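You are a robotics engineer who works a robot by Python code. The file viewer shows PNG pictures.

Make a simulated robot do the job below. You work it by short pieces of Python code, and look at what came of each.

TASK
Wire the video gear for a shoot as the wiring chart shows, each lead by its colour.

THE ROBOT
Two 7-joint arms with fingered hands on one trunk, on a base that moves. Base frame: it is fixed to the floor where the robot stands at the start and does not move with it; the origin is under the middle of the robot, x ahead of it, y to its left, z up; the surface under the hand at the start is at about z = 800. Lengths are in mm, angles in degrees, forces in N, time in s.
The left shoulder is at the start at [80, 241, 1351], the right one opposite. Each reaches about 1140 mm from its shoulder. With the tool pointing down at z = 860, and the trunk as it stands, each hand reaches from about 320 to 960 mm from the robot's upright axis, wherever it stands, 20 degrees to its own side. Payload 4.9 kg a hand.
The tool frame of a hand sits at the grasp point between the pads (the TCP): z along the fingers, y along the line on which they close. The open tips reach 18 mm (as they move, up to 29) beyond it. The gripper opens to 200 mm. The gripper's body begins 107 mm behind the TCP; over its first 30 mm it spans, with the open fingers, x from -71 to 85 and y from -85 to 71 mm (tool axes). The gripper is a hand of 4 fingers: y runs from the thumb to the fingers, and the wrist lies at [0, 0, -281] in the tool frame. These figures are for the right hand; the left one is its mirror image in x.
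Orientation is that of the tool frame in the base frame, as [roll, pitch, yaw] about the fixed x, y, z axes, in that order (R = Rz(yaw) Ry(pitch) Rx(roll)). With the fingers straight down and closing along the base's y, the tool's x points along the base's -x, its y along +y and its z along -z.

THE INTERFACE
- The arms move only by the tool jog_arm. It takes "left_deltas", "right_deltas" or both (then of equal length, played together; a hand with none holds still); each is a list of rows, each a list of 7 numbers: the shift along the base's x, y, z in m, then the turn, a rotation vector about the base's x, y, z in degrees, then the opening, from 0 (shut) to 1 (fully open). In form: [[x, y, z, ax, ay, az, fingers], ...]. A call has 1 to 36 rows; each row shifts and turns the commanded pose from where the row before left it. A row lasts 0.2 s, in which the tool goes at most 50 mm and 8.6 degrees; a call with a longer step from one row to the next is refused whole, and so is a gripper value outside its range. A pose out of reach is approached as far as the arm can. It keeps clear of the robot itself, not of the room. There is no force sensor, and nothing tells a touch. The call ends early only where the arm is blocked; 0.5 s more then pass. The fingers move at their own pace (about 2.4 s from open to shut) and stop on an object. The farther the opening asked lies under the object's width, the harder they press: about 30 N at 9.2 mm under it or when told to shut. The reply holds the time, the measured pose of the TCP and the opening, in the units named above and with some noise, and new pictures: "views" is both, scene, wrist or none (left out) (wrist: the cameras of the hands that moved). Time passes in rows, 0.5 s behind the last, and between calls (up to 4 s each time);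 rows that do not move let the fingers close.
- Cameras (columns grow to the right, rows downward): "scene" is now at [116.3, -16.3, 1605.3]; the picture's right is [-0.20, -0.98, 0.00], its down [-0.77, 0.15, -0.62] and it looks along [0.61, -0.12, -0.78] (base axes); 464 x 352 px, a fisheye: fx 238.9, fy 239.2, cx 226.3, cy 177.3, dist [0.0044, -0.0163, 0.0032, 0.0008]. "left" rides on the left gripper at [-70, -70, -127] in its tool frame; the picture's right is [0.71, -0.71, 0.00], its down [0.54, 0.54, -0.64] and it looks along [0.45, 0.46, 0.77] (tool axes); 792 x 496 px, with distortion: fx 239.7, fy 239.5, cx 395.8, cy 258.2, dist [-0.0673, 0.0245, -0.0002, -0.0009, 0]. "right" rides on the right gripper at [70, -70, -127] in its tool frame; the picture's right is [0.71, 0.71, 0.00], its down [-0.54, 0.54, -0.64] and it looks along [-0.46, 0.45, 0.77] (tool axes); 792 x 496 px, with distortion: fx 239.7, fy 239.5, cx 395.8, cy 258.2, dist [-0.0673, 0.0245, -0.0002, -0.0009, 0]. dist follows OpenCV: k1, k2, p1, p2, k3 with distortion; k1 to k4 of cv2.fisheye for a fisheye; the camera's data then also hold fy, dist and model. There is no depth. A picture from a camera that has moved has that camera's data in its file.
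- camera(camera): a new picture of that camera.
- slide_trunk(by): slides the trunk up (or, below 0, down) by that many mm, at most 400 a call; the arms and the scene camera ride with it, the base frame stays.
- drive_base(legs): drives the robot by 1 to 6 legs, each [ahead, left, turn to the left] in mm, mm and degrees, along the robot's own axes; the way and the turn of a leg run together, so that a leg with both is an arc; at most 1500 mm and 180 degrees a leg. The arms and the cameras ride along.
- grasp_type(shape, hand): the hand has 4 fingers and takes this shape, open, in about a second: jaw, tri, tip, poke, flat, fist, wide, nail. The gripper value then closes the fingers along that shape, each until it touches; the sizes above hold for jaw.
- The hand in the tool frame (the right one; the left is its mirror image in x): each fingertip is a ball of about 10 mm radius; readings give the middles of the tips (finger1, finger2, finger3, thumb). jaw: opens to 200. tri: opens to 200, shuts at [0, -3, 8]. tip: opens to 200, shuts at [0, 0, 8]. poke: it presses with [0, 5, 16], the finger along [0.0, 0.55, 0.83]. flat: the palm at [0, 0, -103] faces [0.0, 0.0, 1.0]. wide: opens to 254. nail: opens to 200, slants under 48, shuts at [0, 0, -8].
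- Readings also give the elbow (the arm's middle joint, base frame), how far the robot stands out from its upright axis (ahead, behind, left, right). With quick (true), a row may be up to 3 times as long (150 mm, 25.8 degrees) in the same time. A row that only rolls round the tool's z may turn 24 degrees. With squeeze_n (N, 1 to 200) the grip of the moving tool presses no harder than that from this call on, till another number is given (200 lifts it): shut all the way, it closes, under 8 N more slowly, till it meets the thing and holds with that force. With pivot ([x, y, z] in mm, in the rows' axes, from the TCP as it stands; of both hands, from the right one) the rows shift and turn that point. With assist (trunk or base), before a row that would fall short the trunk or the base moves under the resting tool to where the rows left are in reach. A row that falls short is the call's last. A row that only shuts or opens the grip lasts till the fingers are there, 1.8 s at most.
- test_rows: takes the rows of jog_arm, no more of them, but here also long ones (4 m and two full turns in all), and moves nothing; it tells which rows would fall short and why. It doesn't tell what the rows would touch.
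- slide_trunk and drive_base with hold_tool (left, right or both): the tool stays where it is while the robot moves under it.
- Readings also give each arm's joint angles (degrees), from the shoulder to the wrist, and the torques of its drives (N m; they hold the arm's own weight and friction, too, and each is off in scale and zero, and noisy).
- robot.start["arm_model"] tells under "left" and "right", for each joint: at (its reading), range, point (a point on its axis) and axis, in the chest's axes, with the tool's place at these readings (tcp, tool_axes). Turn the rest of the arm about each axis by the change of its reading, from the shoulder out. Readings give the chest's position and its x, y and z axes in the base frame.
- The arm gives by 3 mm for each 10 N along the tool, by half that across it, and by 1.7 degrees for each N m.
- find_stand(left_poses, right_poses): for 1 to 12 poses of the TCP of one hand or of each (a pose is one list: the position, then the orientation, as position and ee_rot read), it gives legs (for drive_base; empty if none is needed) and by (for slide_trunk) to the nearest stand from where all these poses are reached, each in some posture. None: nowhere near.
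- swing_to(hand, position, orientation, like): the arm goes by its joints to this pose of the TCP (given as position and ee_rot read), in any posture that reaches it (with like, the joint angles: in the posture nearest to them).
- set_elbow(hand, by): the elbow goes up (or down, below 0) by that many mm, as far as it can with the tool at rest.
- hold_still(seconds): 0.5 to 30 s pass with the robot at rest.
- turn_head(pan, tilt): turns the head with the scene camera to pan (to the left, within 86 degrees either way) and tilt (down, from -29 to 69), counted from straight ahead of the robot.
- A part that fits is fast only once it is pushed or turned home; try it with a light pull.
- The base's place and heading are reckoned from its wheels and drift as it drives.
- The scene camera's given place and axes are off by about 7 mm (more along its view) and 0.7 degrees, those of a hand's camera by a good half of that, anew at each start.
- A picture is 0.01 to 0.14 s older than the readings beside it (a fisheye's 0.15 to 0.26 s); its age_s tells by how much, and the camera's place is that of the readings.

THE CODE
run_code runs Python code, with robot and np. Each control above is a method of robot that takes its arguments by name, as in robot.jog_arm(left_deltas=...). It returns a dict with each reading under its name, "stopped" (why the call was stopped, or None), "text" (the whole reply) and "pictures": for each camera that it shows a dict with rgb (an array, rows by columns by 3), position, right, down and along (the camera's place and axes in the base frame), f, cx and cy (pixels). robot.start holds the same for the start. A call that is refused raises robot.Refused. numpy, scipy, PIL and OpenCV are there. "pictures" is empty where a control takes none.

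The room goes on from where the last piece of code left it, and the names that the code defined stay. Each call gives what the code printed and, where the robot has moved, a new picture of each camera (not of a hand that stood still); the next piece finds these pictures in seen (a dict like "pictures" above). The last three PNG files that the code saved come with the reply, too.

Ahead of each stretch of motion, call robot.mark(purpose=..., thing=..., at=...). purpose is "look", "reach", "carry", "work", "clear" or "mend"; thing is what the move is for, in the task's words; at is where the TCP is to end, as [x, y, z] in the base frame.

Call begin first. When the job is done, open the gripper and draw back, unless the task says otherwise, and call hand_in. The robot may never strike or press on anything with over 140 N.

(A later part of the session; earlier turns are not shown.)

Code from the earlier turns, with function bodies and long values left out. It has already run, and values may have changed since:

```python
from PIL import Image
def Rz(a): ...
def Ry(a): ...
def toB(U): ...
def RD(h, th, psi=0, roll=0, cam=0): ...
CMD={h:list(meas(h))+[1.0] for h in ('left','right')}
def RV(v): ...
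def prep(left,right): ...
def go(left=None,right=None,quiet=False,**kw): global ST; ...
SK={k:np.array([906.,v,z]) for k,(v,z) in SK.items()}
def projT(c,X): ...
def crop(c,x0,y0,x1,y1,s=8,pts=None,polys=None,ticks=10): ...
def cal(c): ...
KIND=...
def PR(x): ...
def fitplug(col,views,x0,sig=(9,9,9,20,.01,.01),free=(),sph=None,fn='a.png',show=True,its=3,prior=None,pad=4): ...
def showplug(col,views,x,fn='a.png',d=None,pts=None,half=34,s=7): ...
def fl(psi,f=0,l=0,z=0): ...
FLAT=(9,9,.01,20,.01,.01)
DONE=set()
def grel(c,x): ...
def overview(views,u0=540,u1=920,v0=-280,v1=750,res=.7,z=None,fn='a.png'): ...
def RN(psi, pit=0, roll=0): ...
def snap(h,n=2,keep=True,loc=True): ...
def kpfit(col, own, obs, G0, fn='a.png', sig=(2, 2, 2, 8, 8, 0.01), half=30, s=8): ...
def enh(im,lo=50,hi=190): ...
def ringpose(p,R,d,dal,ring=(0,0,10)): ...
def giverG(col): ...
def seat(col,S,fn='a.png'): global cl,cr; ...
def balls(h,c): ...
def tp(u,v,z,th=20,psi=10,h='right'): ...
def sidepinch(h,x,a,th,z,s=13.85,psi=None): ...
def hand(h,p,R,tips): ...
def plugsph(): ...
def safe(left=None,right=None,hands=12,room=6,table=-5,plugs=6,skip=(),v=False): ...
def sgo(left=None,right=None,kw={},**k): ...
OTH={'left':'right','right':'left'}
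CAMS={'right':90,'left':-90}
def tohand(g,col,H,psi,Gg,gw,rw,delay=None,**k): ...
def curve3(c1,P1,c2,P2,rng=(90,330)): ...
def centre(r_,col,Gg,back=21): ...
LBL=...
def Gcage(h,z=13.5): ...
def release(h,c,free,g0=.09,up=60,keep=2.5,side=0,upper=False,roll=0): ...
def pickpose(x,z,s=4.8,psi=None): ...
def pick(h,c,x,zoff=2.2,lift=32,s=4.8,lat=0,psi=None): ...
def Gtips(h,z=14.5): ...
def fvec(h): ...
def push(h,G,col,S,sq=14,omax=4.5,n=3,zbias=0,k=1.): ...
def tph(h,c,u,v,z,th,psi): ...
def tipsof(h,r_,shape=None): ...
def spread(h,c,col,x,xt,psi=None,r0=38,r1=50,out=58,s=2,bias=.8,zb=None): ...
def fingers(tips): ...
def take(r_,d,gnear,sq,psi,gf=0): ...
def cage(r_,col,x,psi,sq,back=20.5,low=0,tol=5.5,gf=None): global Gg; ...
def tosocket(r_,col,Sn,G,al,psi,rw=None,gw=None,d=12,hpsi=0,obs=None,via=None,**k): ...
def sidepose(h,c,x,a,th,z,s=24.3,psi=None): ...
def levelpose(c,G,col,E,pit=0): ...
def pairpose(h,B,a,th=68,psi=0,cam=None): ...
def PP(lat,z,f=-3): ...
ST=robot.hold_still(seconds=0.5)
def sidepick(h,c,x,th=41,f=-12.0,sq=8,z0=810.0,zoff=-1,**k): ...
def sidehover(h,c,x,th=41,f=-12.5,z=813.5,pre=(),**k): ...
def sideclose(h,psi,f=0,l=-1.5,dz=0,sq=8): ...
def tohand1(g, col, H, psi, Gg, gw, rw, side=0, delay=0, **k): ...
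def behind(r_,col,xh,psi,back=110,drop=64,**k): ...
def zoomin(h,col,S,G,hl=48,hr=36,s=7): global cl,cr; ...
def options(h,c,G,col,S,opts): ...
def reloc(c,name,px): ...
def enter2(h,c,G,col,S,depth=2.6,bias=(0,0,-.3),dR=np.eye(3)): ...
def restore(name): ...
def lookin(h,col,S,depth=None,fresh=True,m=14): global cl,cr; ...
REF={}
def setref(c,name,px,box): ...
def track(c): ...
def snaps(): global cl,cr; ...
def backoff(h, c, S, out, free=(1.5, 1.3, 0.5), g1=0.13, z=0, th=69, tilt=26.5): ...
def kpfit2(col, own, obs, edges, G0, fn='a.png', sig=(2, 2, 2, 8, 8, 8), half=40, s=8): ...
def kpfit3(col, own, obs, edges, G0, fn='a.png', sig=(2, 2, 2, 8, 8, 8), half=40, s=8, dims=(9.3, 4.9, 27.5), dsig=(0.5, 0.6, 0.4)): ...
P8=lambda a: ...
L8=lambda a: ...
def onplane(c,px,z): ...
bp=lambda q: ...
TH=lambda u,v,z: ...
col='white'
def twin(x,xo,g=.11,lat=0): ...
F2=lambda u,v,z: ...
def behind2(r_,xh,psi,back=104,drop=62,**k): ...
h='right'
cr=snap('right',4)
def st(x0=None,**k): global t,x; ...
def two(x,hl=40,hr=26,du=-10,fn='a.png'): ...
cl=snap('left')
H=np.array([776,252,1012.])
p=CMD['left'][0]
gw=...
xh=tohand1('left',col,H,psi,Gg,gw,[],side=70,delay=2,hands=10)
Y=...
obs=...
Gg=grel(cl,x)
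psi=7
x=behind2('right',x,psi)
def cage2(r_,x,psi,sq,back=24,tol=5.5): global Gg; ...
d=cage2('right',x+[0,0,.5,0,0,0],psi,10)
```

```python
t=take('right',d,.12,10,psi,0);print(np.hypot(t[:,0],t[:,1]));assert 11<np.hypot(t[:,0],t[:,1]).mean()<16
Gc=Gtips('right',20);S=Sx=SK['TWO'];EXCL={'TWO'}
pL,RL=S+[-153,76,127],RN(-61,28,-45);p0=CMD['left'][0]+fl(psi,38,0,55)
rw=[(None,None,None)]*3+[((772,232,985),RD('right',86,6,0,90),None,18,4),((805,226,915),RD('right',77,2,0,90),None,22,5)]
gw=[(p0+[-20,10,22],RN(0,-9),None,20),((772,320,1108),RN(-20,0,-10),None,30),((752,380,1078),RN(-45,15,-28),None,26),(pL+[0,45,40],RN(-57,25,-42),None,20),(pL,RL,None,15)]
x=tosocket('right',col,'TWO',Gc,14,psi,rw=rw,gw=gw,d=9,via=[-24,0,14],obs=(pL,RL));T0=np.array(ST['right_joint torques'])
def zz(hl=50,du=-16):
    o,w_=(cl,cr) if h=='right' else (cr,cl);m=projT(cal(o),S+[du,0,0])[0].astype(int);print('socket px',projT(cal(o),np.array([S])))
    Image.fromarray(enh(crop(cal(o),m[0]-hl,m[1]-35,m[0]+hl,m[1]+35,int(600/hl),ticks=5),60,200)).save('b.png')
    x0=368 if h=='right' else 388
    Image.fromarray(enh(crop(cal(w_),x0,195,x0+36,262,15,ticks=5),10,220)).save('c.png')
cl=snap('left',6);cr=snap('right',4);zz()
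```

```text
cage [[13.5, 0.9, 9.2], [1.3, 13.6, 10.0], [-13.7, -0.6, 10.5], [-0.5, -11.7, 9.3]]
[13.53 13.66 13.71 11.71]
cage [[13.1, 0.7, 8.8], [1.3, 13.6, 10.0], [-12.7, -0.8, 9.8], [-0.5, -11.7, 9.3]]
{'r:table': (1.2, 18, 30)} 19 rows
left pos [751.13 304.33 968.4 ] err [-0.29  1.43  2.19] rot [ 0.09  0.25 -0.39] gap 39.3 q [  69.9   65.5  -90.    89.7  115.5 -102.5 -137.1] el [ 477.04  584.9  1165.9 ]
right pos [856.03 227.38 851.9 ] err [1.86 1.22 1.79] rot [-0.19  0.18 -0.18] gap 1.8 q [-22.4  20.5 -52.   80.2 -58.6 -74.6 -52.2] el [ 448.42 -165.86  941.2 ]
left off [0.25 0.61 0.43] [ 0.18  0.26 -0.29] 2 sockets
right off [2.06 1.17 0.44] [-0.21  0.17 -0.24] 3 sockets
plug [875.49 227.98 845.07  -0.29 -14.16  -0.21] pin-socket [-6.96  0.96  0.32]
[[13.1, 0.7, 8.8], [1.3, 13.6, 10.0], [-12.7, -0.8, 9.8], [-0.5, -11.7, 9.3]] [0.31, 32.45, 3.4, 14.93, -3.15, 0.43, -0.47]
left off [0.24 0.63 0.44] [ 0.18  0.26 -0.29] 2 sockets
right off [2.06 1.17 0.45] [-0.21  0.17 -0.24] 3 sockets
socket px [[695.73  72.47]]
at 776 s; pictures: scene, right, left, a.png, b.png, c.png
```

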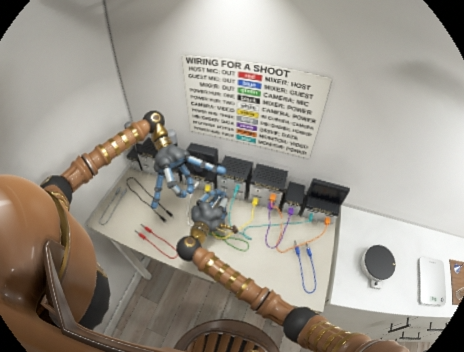

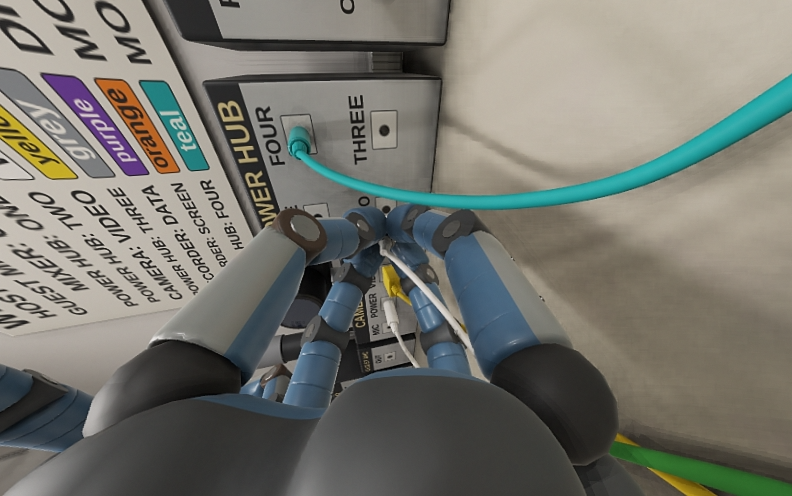

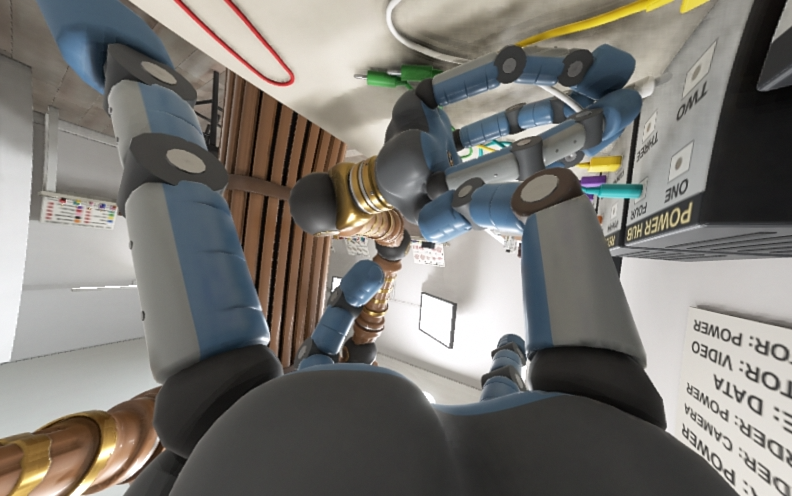

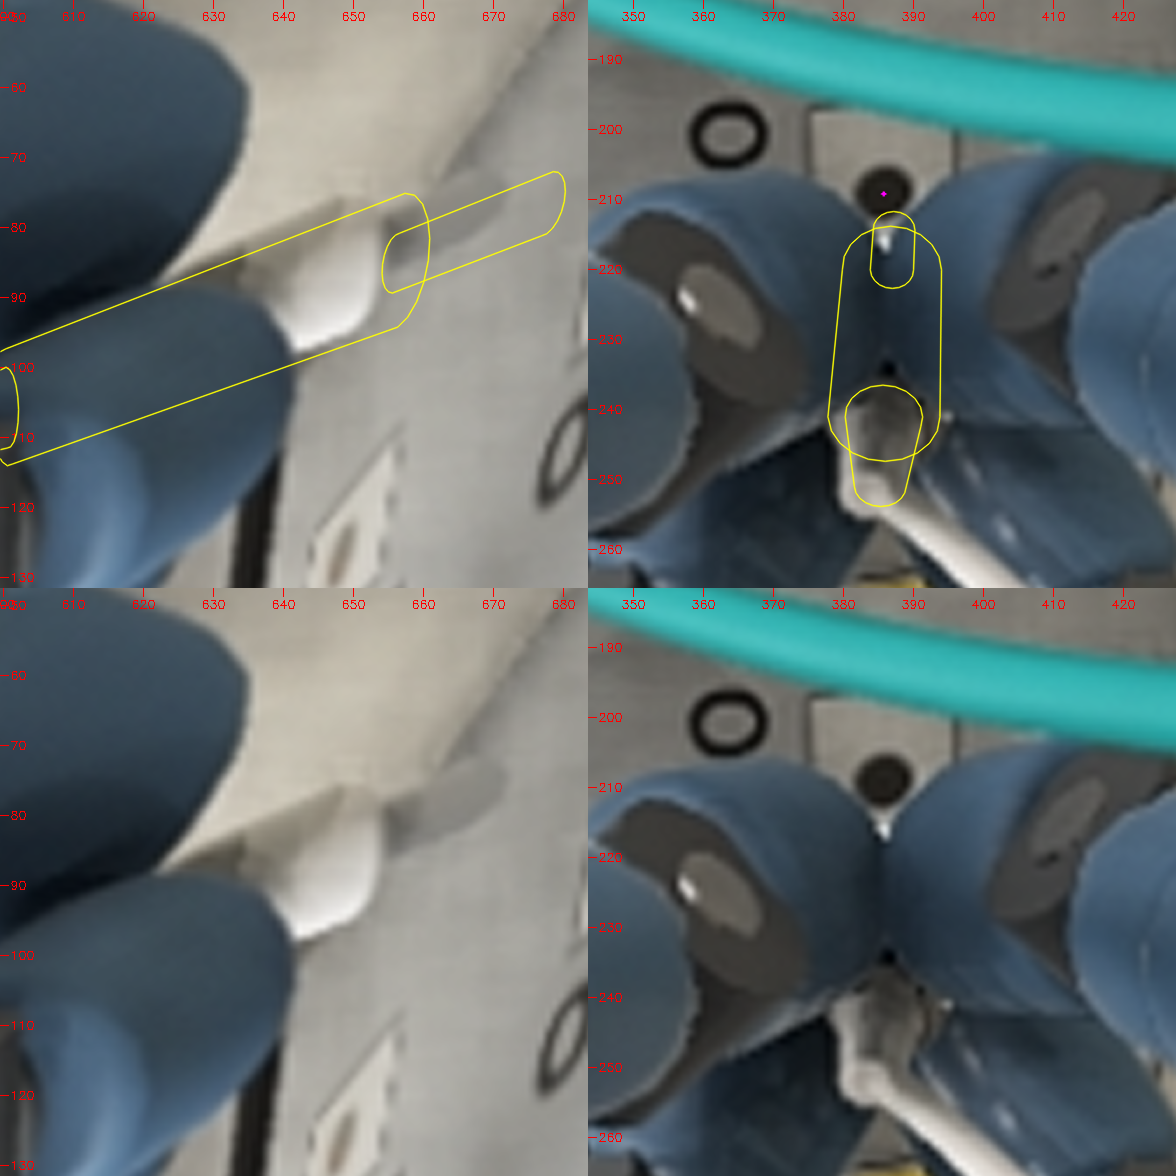

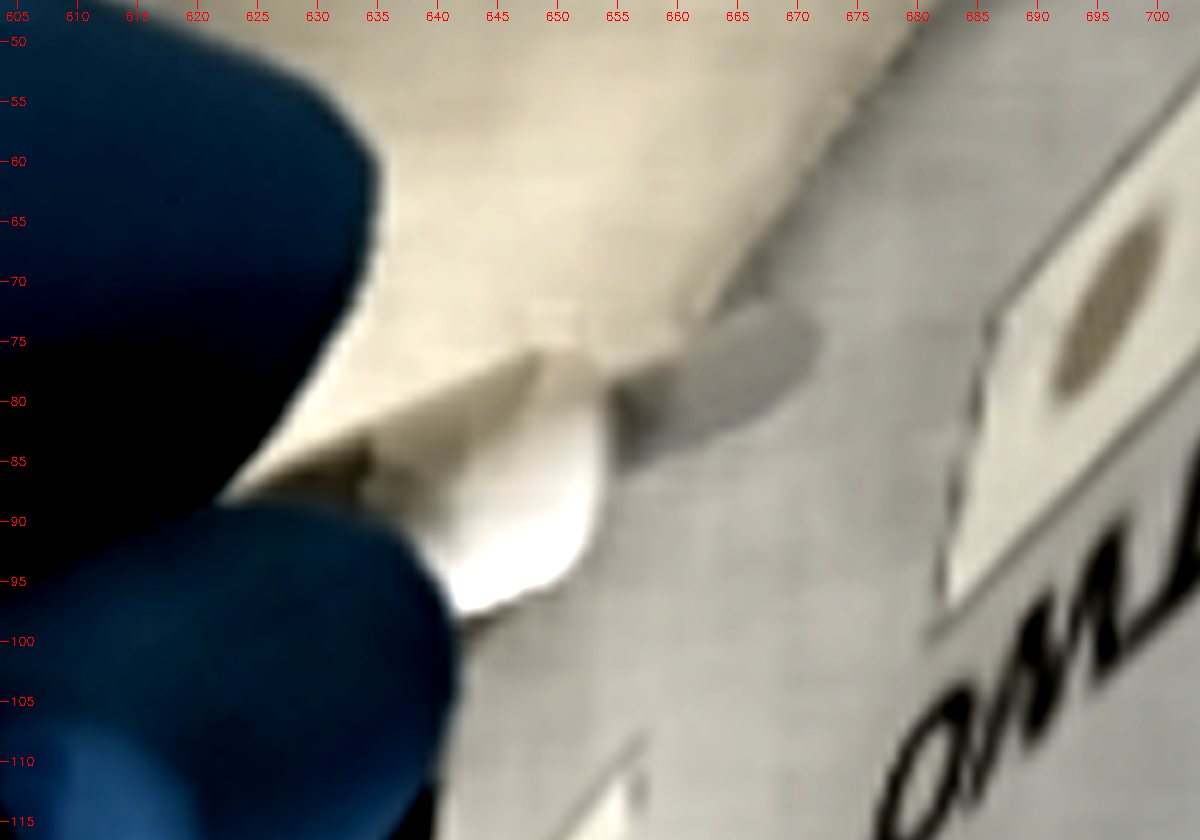

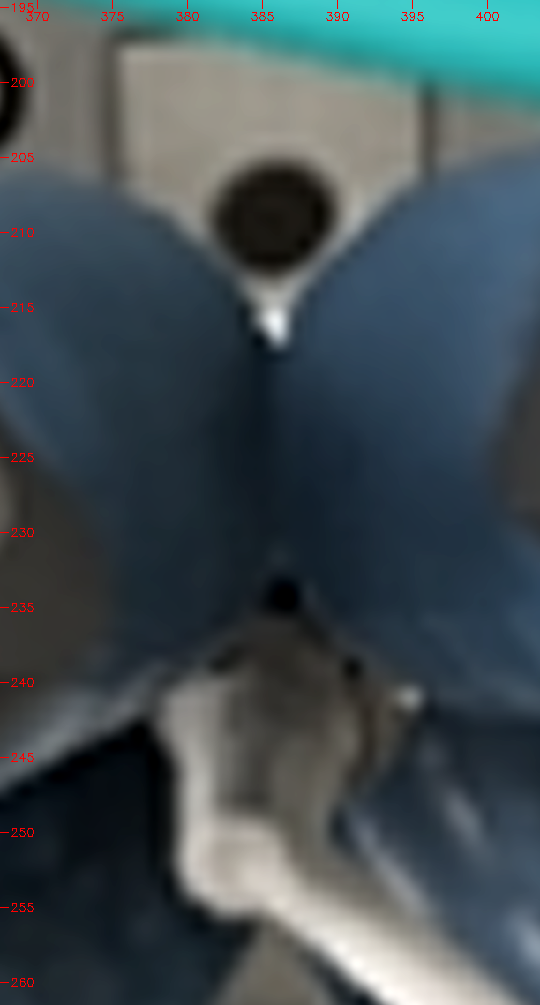

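```python
reloc(cl,'TWO',(696,72.3));setref(cl,'TWO',(696,72.3),(672,92,716,135))
obs=[(cl,0,(650.3,85.2),.5),(cl,8.8,(671.3,74.9),.8),(cr,-38.7,(383.3,252.2),.5),(cr,-27.7,(385.6,242.5),.8),(cr,0,(388,220.7),np.array([6,.9]))]
x,G=kpfit2(col,cr,obs,[(cl,(0,0),(640,89.1),.4),(cl,(0,0),(660,80.2),.4)],Gc,sig=(3,1.5,1.5,5,6,.01),half=38,s=9)
print(G[0],G[1][:,0],(balls('right',cr)-x[:3])@PR(x));options(h,cr,G,col,S,[(0,0,0),(0,0,-2),(0,0,-3),(0,0,-4)])
```

```text
off [0.32 0.38 0.44]
res [ 0.  -1.1 -0.4  0.6  0.1  0.  -0.4 -0.4  0.2  0.4 -0.   0.6] 
plug [873.19 227.49 844.77   0.08 -18.77  -0.21] pin-socket [-9.78  0.62 -1.73] +- [0.21 0.71 0.45]
[ 0.85  1.22 17.85] [0.05 0.06 1.  ] [[-8.42 -8.95 -9.01]
 [-7.05  8.5  -9.66]
 [-8.86  8.19 10.34]
 [-9.39 -8.14  9.35]]
(0, 0, 0) table 7.0 30 [879.98 226.96 846.55   0.38 -18.6    0.  ]
(0, 0, -2) table 4.0 30 [879.74 226.96 845.79   0.38 -16.6   -0.01]
(0, 0, -3) table 2.5 30 [879.63 226.96 845.41   0.38 -15.6   -0.02]
(0, 0, -4) table 1.1 30 [879.52 226.96 845.03   0.37 -14.6   -0.02]
at 776 s; pictures: a.png
```

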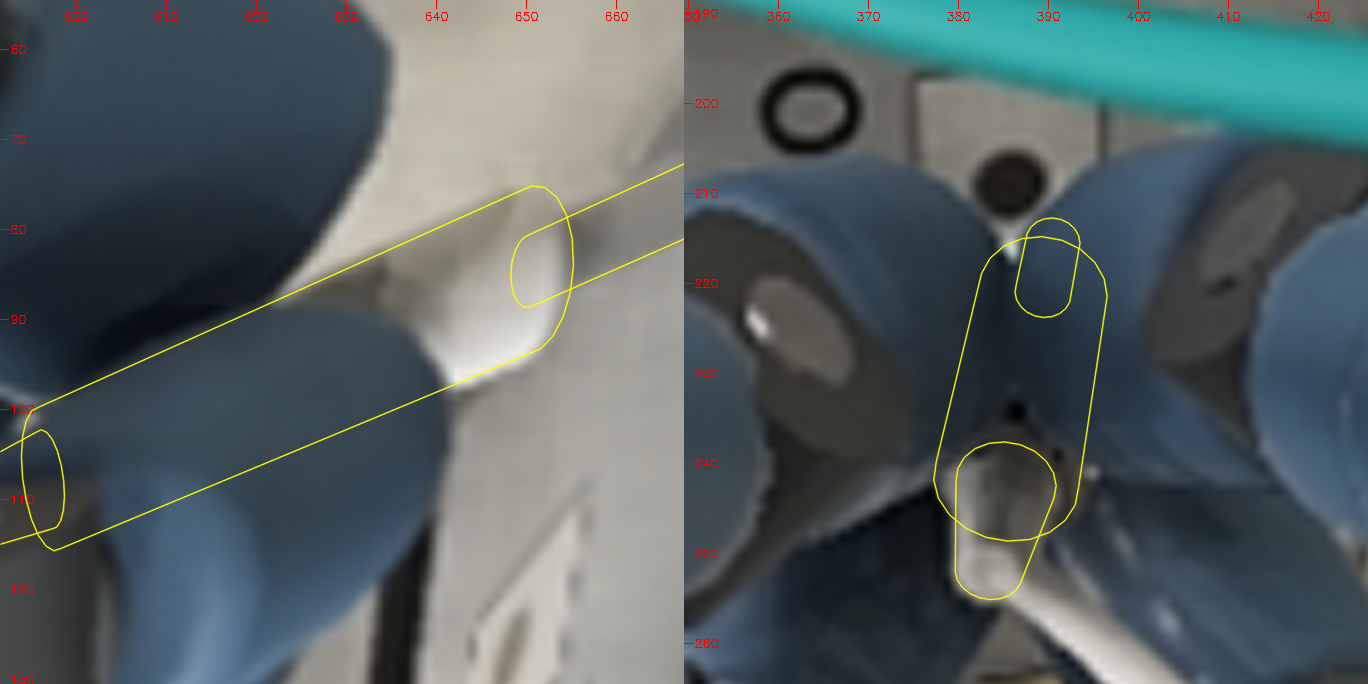

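```python
robot.mark(purpose='work',thing='white plug into '+LBL['TWO'],at=toB(CMD[h][0]+[19,0,-4]).tolist())
enter2(h,cr,G,col,S,depth=2.8,bias=(0,0,-.1),dR=Ry(-2.6));st()
```

```text
right off [ 2.38 -0.48  0.1 ] [ 0.06  0.24 -0.26] 3 sockets
before entry [-1.29 -1.61 -0.2 ]
left off [-0.03  0.95  0.88] [ 0.22  0.24 -0.3 ] 1 sockets
right off [1.21 0.18 0.62] [ 0.03  0.25 -0.28] 3 sockets
shift [ 0.28 -0.4 ] off [0.25 0.34 0.64]
pin [1.6 1.  0.2] ring [-28.1   0.9   9.1] tilt 11.6 F [-1.7  0.2  0.6] r [13.1 13.7 12.7 11.7] table -0.1
at 778 s; pictures: scene, right, a.png
```

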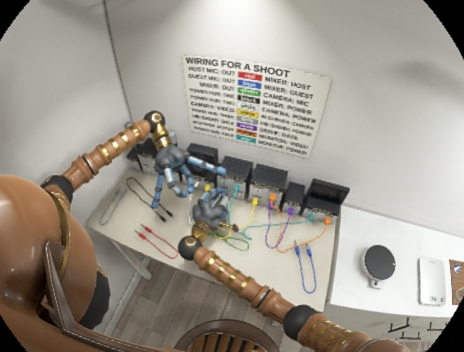

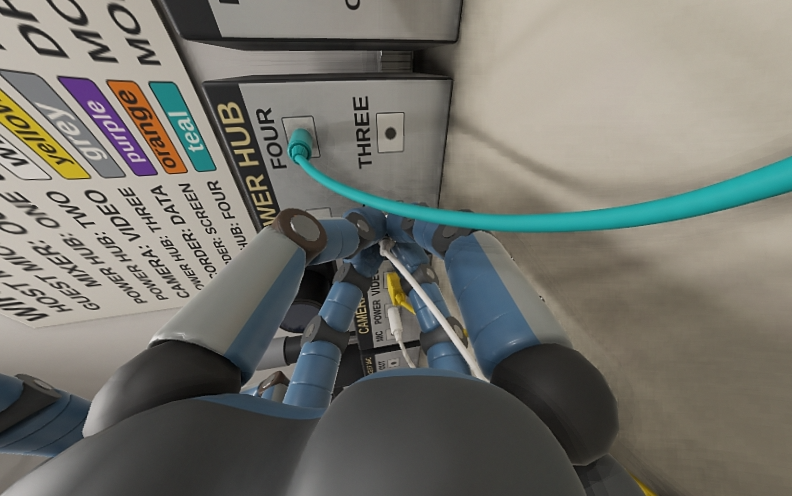

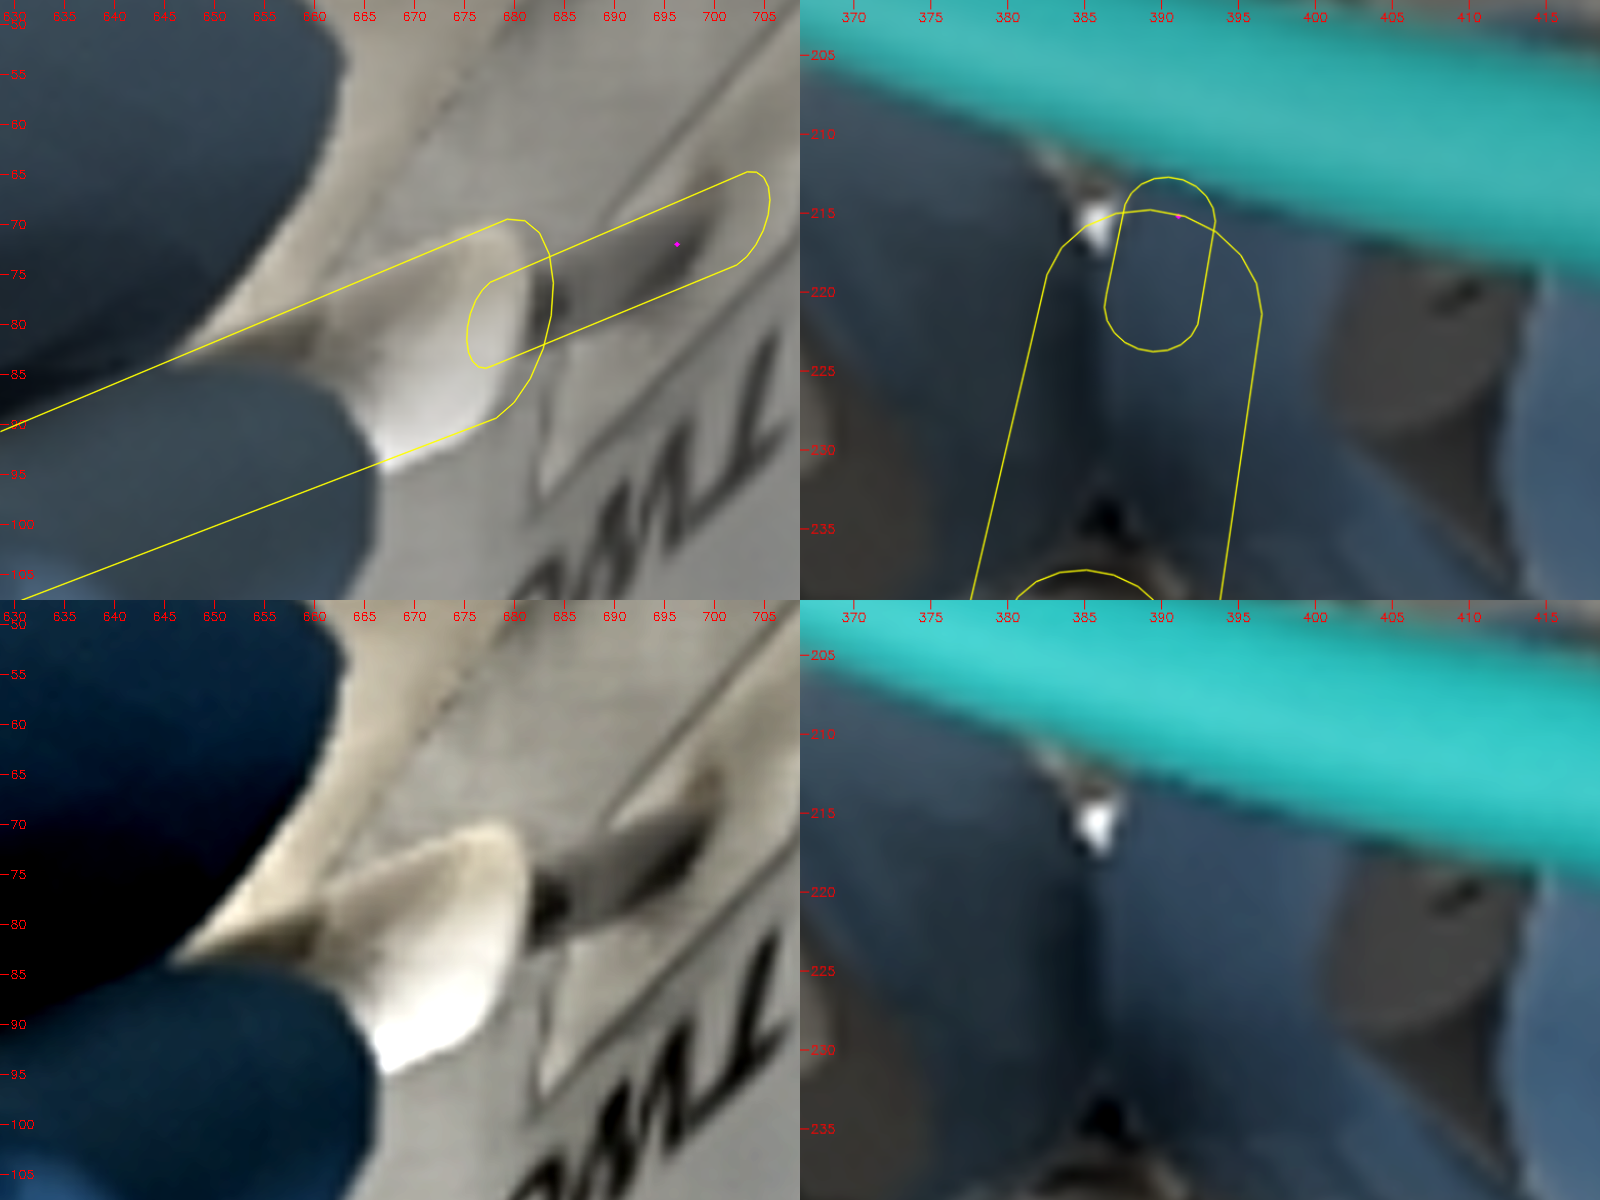

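```python
p,R,_=CMD[h];rg=(0,0,9.7)
w=[(*ringpose(p,R,[1.7,-.7,-1.2],3,rg),None,3,3),(*ringpose(p,R,[3.0,-1.8,-8.8],11.5,rg),None,2.6,3)]
sgo(right=w,table=-5,room=0,plugs=-3,kw=dict(quiet=True));st(np.r_[S-[13.85+7,0,0],0,0,0])
```

```text
{'r:table': (0.9, 0, 30), 'r:hub': (11.4, 3, 36), 'r:plugs': (11.2, 3, 66)} 4 rows
left off [-0.41  0.59  0.97] [ 0.21  0.21 -0.31] 1 sockets
right off [-1.22  1.87  3.48] [ 0.2  -0.94 -0.08] 3 sockets
shift [ 1.79 -1.48] off [0.02 0.12 0.86]
pin [  0.1   1.1 -10.7] ring [-28.6   1.    3.1] tilt 22.0 F [-9.4 -1.8 10.9] r [14.  15.2 12.6 11.4] table 2.6
at 779 s; pictures: scene, right, a.png
```

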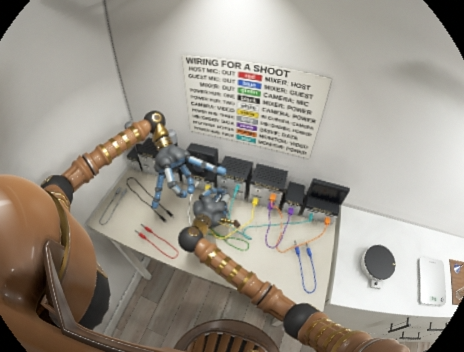

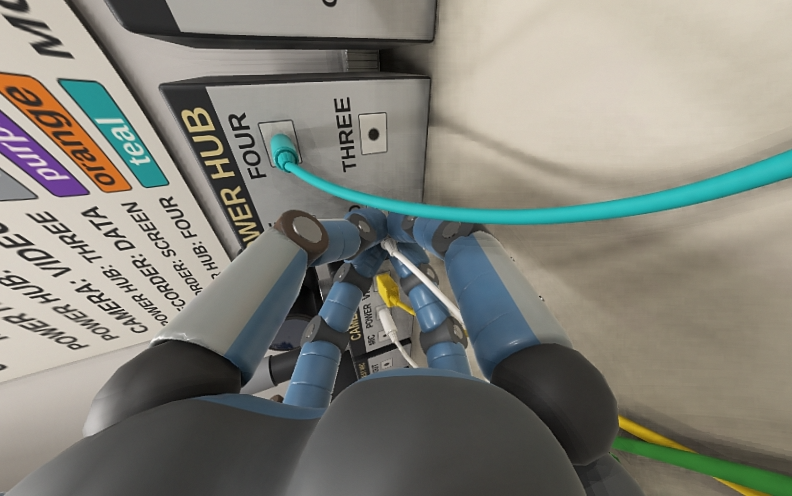

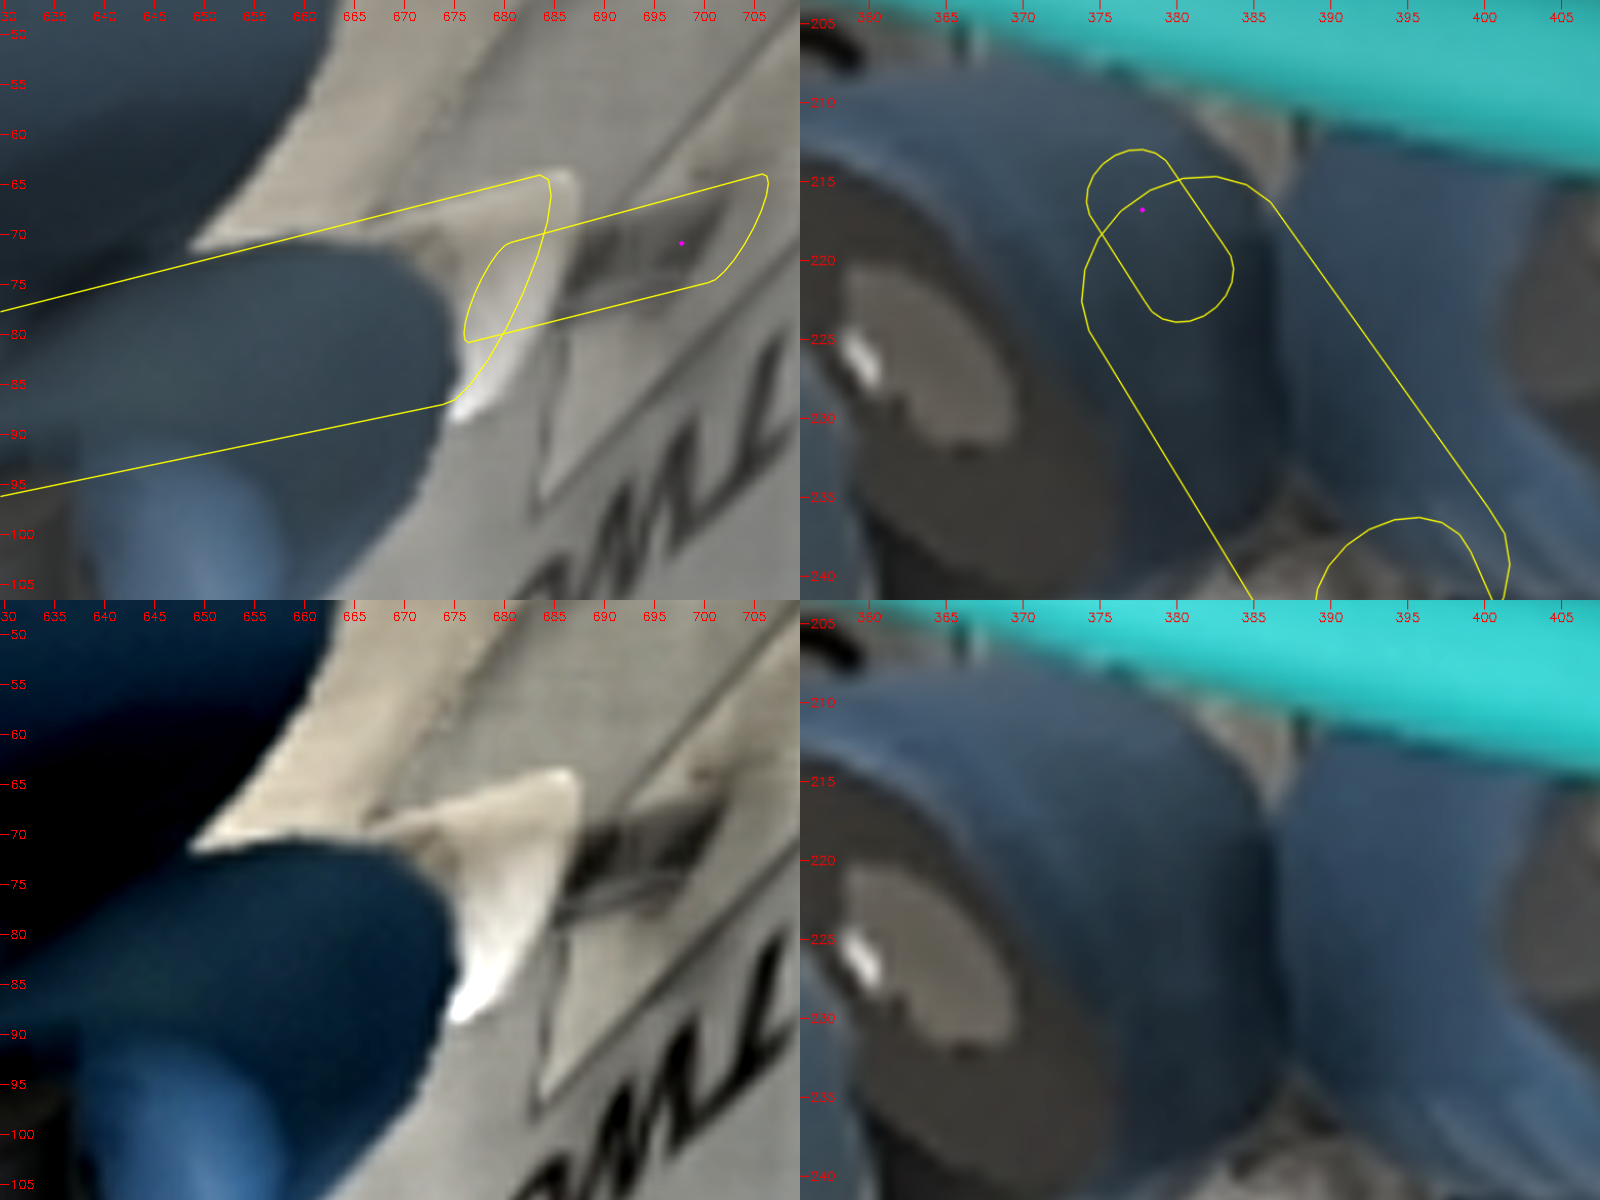

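```python
p,R,_=CMD[h]
go(right=[(p+[2.5,-1,-1.8],R,None,1.7),(p+[10.5,-3.2,-2.4],R,None,1.8)],quiet=True);st(np.r_[S-[13.85,0,0],0,0,0])
```

```text
left off [-0.6   1.32  1.43] [ 0.23  0.23 -0.34] 1 sockets
right off [-4.87  3.09  4.54] [-0.04 -0.41  0.22] 2 sockets
shift [ 1.03 -0.74] off [0.05 0.6  0.89]
pin [  6.8  -0.7 -12.3] ring [-21.8  -0.8   1.5] tilt 22.5 F [-15.2  -1.7  11.3] r [14.  15.2 11.9 10.9] table 3.4
at 781 s; pictures: scene, right, a.png
```

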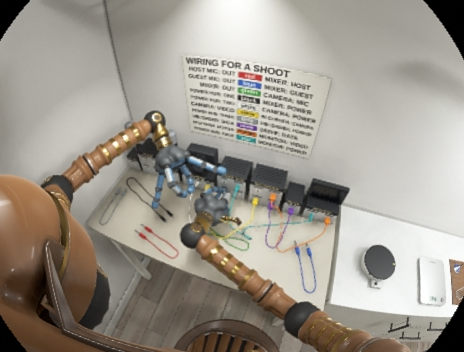

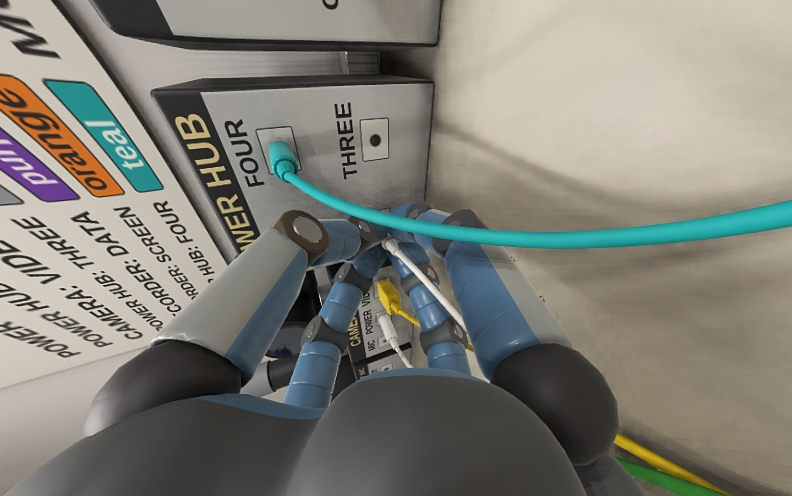

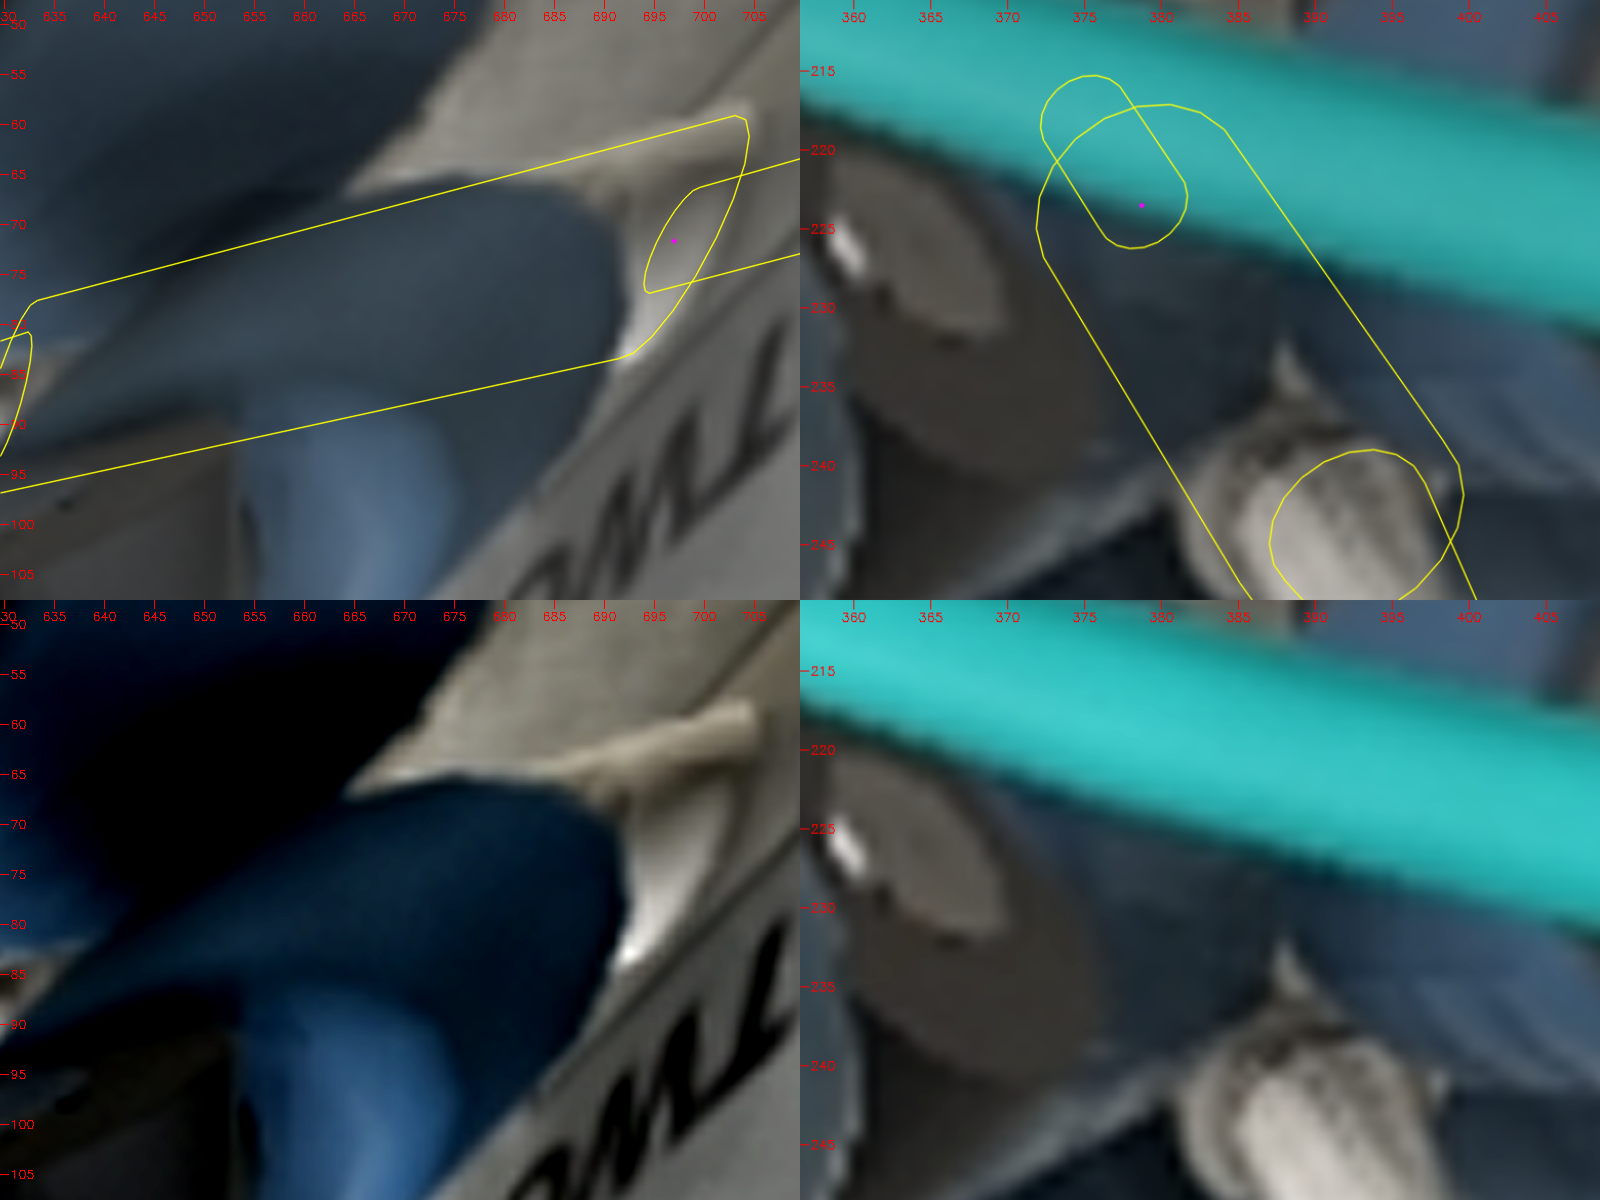

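```python
pl0=CMD['left'][0];Rn=RN(0,0,-5);tt=tipsof('left',56)[3];off=np.array([-1,0,.8]);TH=lambda u,v,z:np.array([u,v,z])-Rn@tt-off
wl=[(pl0+[-6,45,38],RN(-57,25,-42),None,22),((735,400,1045),RN(-35,12,-22),None,28),((700,520,990),RN(-8),.46,32),(TH(680,670,890),Rn,.46,30),(TH(680,674,846),Rn,.46,20)]
p,R,_=CMD[h];w=release(h,cr,(1.5,.6,.6),g0=.09,keep=.8)[:5];p0,R0=w[2][0],w[2][1]
w=[(p+[1.5,-.3,0],R,0,2),(None,None,None)]+w+[(*ringpose(p0,R0,[-55,0,18],8),.2,14,5),(*ringpose(p0,R0,[-85,0,75],6),.24,22,5),((765,150,985),RD('right',66,0,0,90),.3,30),((775,-60,1010),RD('right',68,2,0,90),.4,40),((790,-205,1000),RD('right',68,4,0,90),.4,36)]
safe(left=wl,right=w,table=-5,room=0,plugs=-3,hands=6,v=True)
robot.mark(purpose='clear',thing='white plug, seated',at=toB(w[-3][0]).tolist())
sm_,n_=prep(wl,w);print(n_)
go(left=wl[:2],right=w[:-3],quiet=True);DONE.add('TWO');EXCL=set();REF.clear();cr=snap('right')
Image.fromarray(cr['rgb'][80:350,280:620]).resize((1360,1080),Image.LANCZOS).save('a.png')
```

```text
{'r:table': (-0.8, 1, 12), 'r:cam': (21.1, 3, 41), 'r:hub': (1.3, 1, 54), 'r:plugs': (0.1, 0, 66)} 29 rows
left [  71.   64.  -96.   90.   70. -107. -135.    0.] [100.  66. -78. 119. 114. -89. -77.   0.]
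right [ -23.   22. -138.   81.  -48. -100.  -90.    0.] [107.  36. -48. 144. -19. -62. -59.   0.]
29
right off [ 1.09 -0.    3.41] [-0.07 -0.18  0.03] 6 sockets
at 784 s; pictures: scene, right, left, a.png
```

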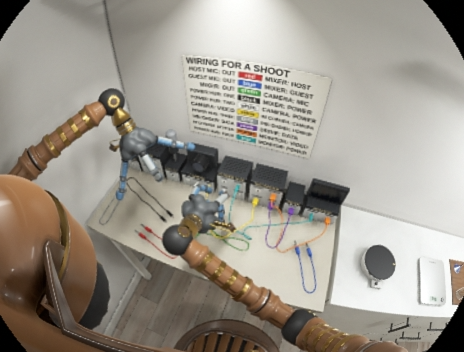

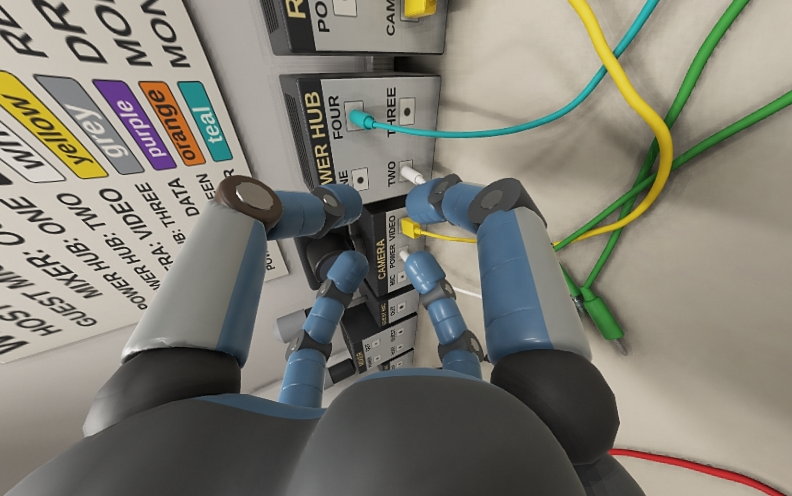

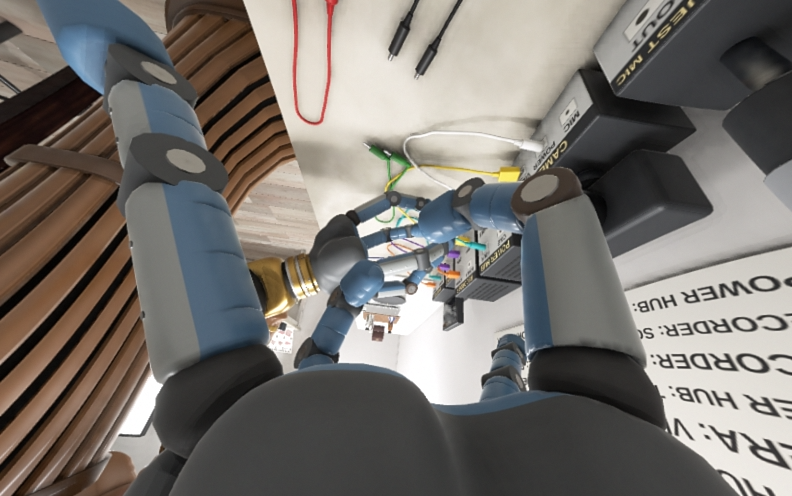

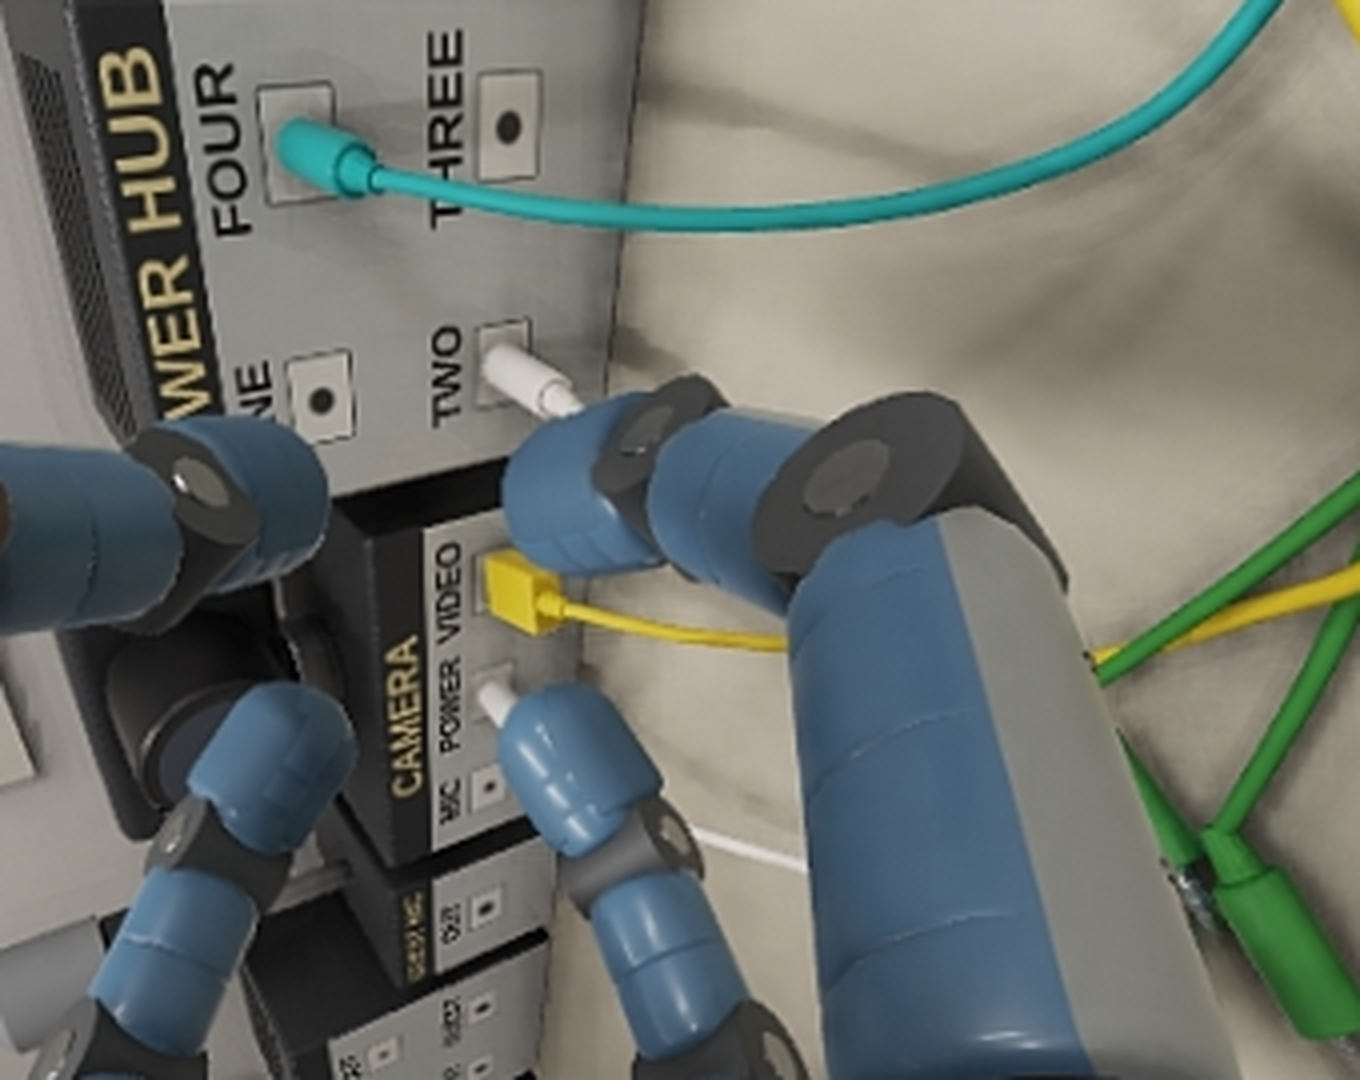

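```python
col='grey';robot.mark(purpose='reach',thing='grey lead',at=toB(TH(680,674,810)).tolist())
wr=[((790,150,985),RD('right',66,0,0,90),.3,26),((800,-60,1005),RD('right',68,2,0,90),.4,36),((800,-215,1000),RD('right',68,4,0,90),.4,32)]
sgo(left=wl[2:],right=wr,v=True);cl=snap('left',3)
xa=fitplug(col,[cl],[762,660,807.2,3,0,0],sig=FLAT,fn='a.png');print(xa,balls('left',cl))
overview([cl],u0=540,u1=900,v0=400,v1=760,res=.33,fn='c.png');
```

```text
{} 15 rows
left [  89.   78. -109.  101.   79.  -93.  -95.    0.] [ 98.  80. -88. 119.  99. -74. -72.   0.]
right [ -18.   20. -138.  103.  -43.  -95.  -93.    0.] [107.  36. -55. 143. -17. -61. -71.   0.]
left pos [680.87 619.36 859.  ] err [-0.13  0.45  0.95] rot [-0.2 -0.1 -0.3] gap 91.6 q [  98.7   75.5 -104.3  101.5   77.8  -78.7  -84.5] el [ 275.29  648.99 1229.8 ]
right pos [ 801.83 -215.4  1003.  ] err [ 1.83 -0.4   3.  ] rot [ 0.07  0.1  -0.06] gap 80.1 q [   2.8  -21.    -7.5  144.    -1.   -55.2 -136.8] el [ 171.17 -253.48  919.  ]
left off [-0.33 -0.06  0.74] [-0.14 -0.07 -0.26] 3 sockets
[757.37 661.84 807.2    3.07  -0.     0.  ] [[536.26 620.6  869.66]
 [680.91 562.9  855.19]
 [826.15 619.46 872.11]
 [681.13 673.82 846.02]]
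at 787 s; pictures: scene, right, left, a.png, c.png
```

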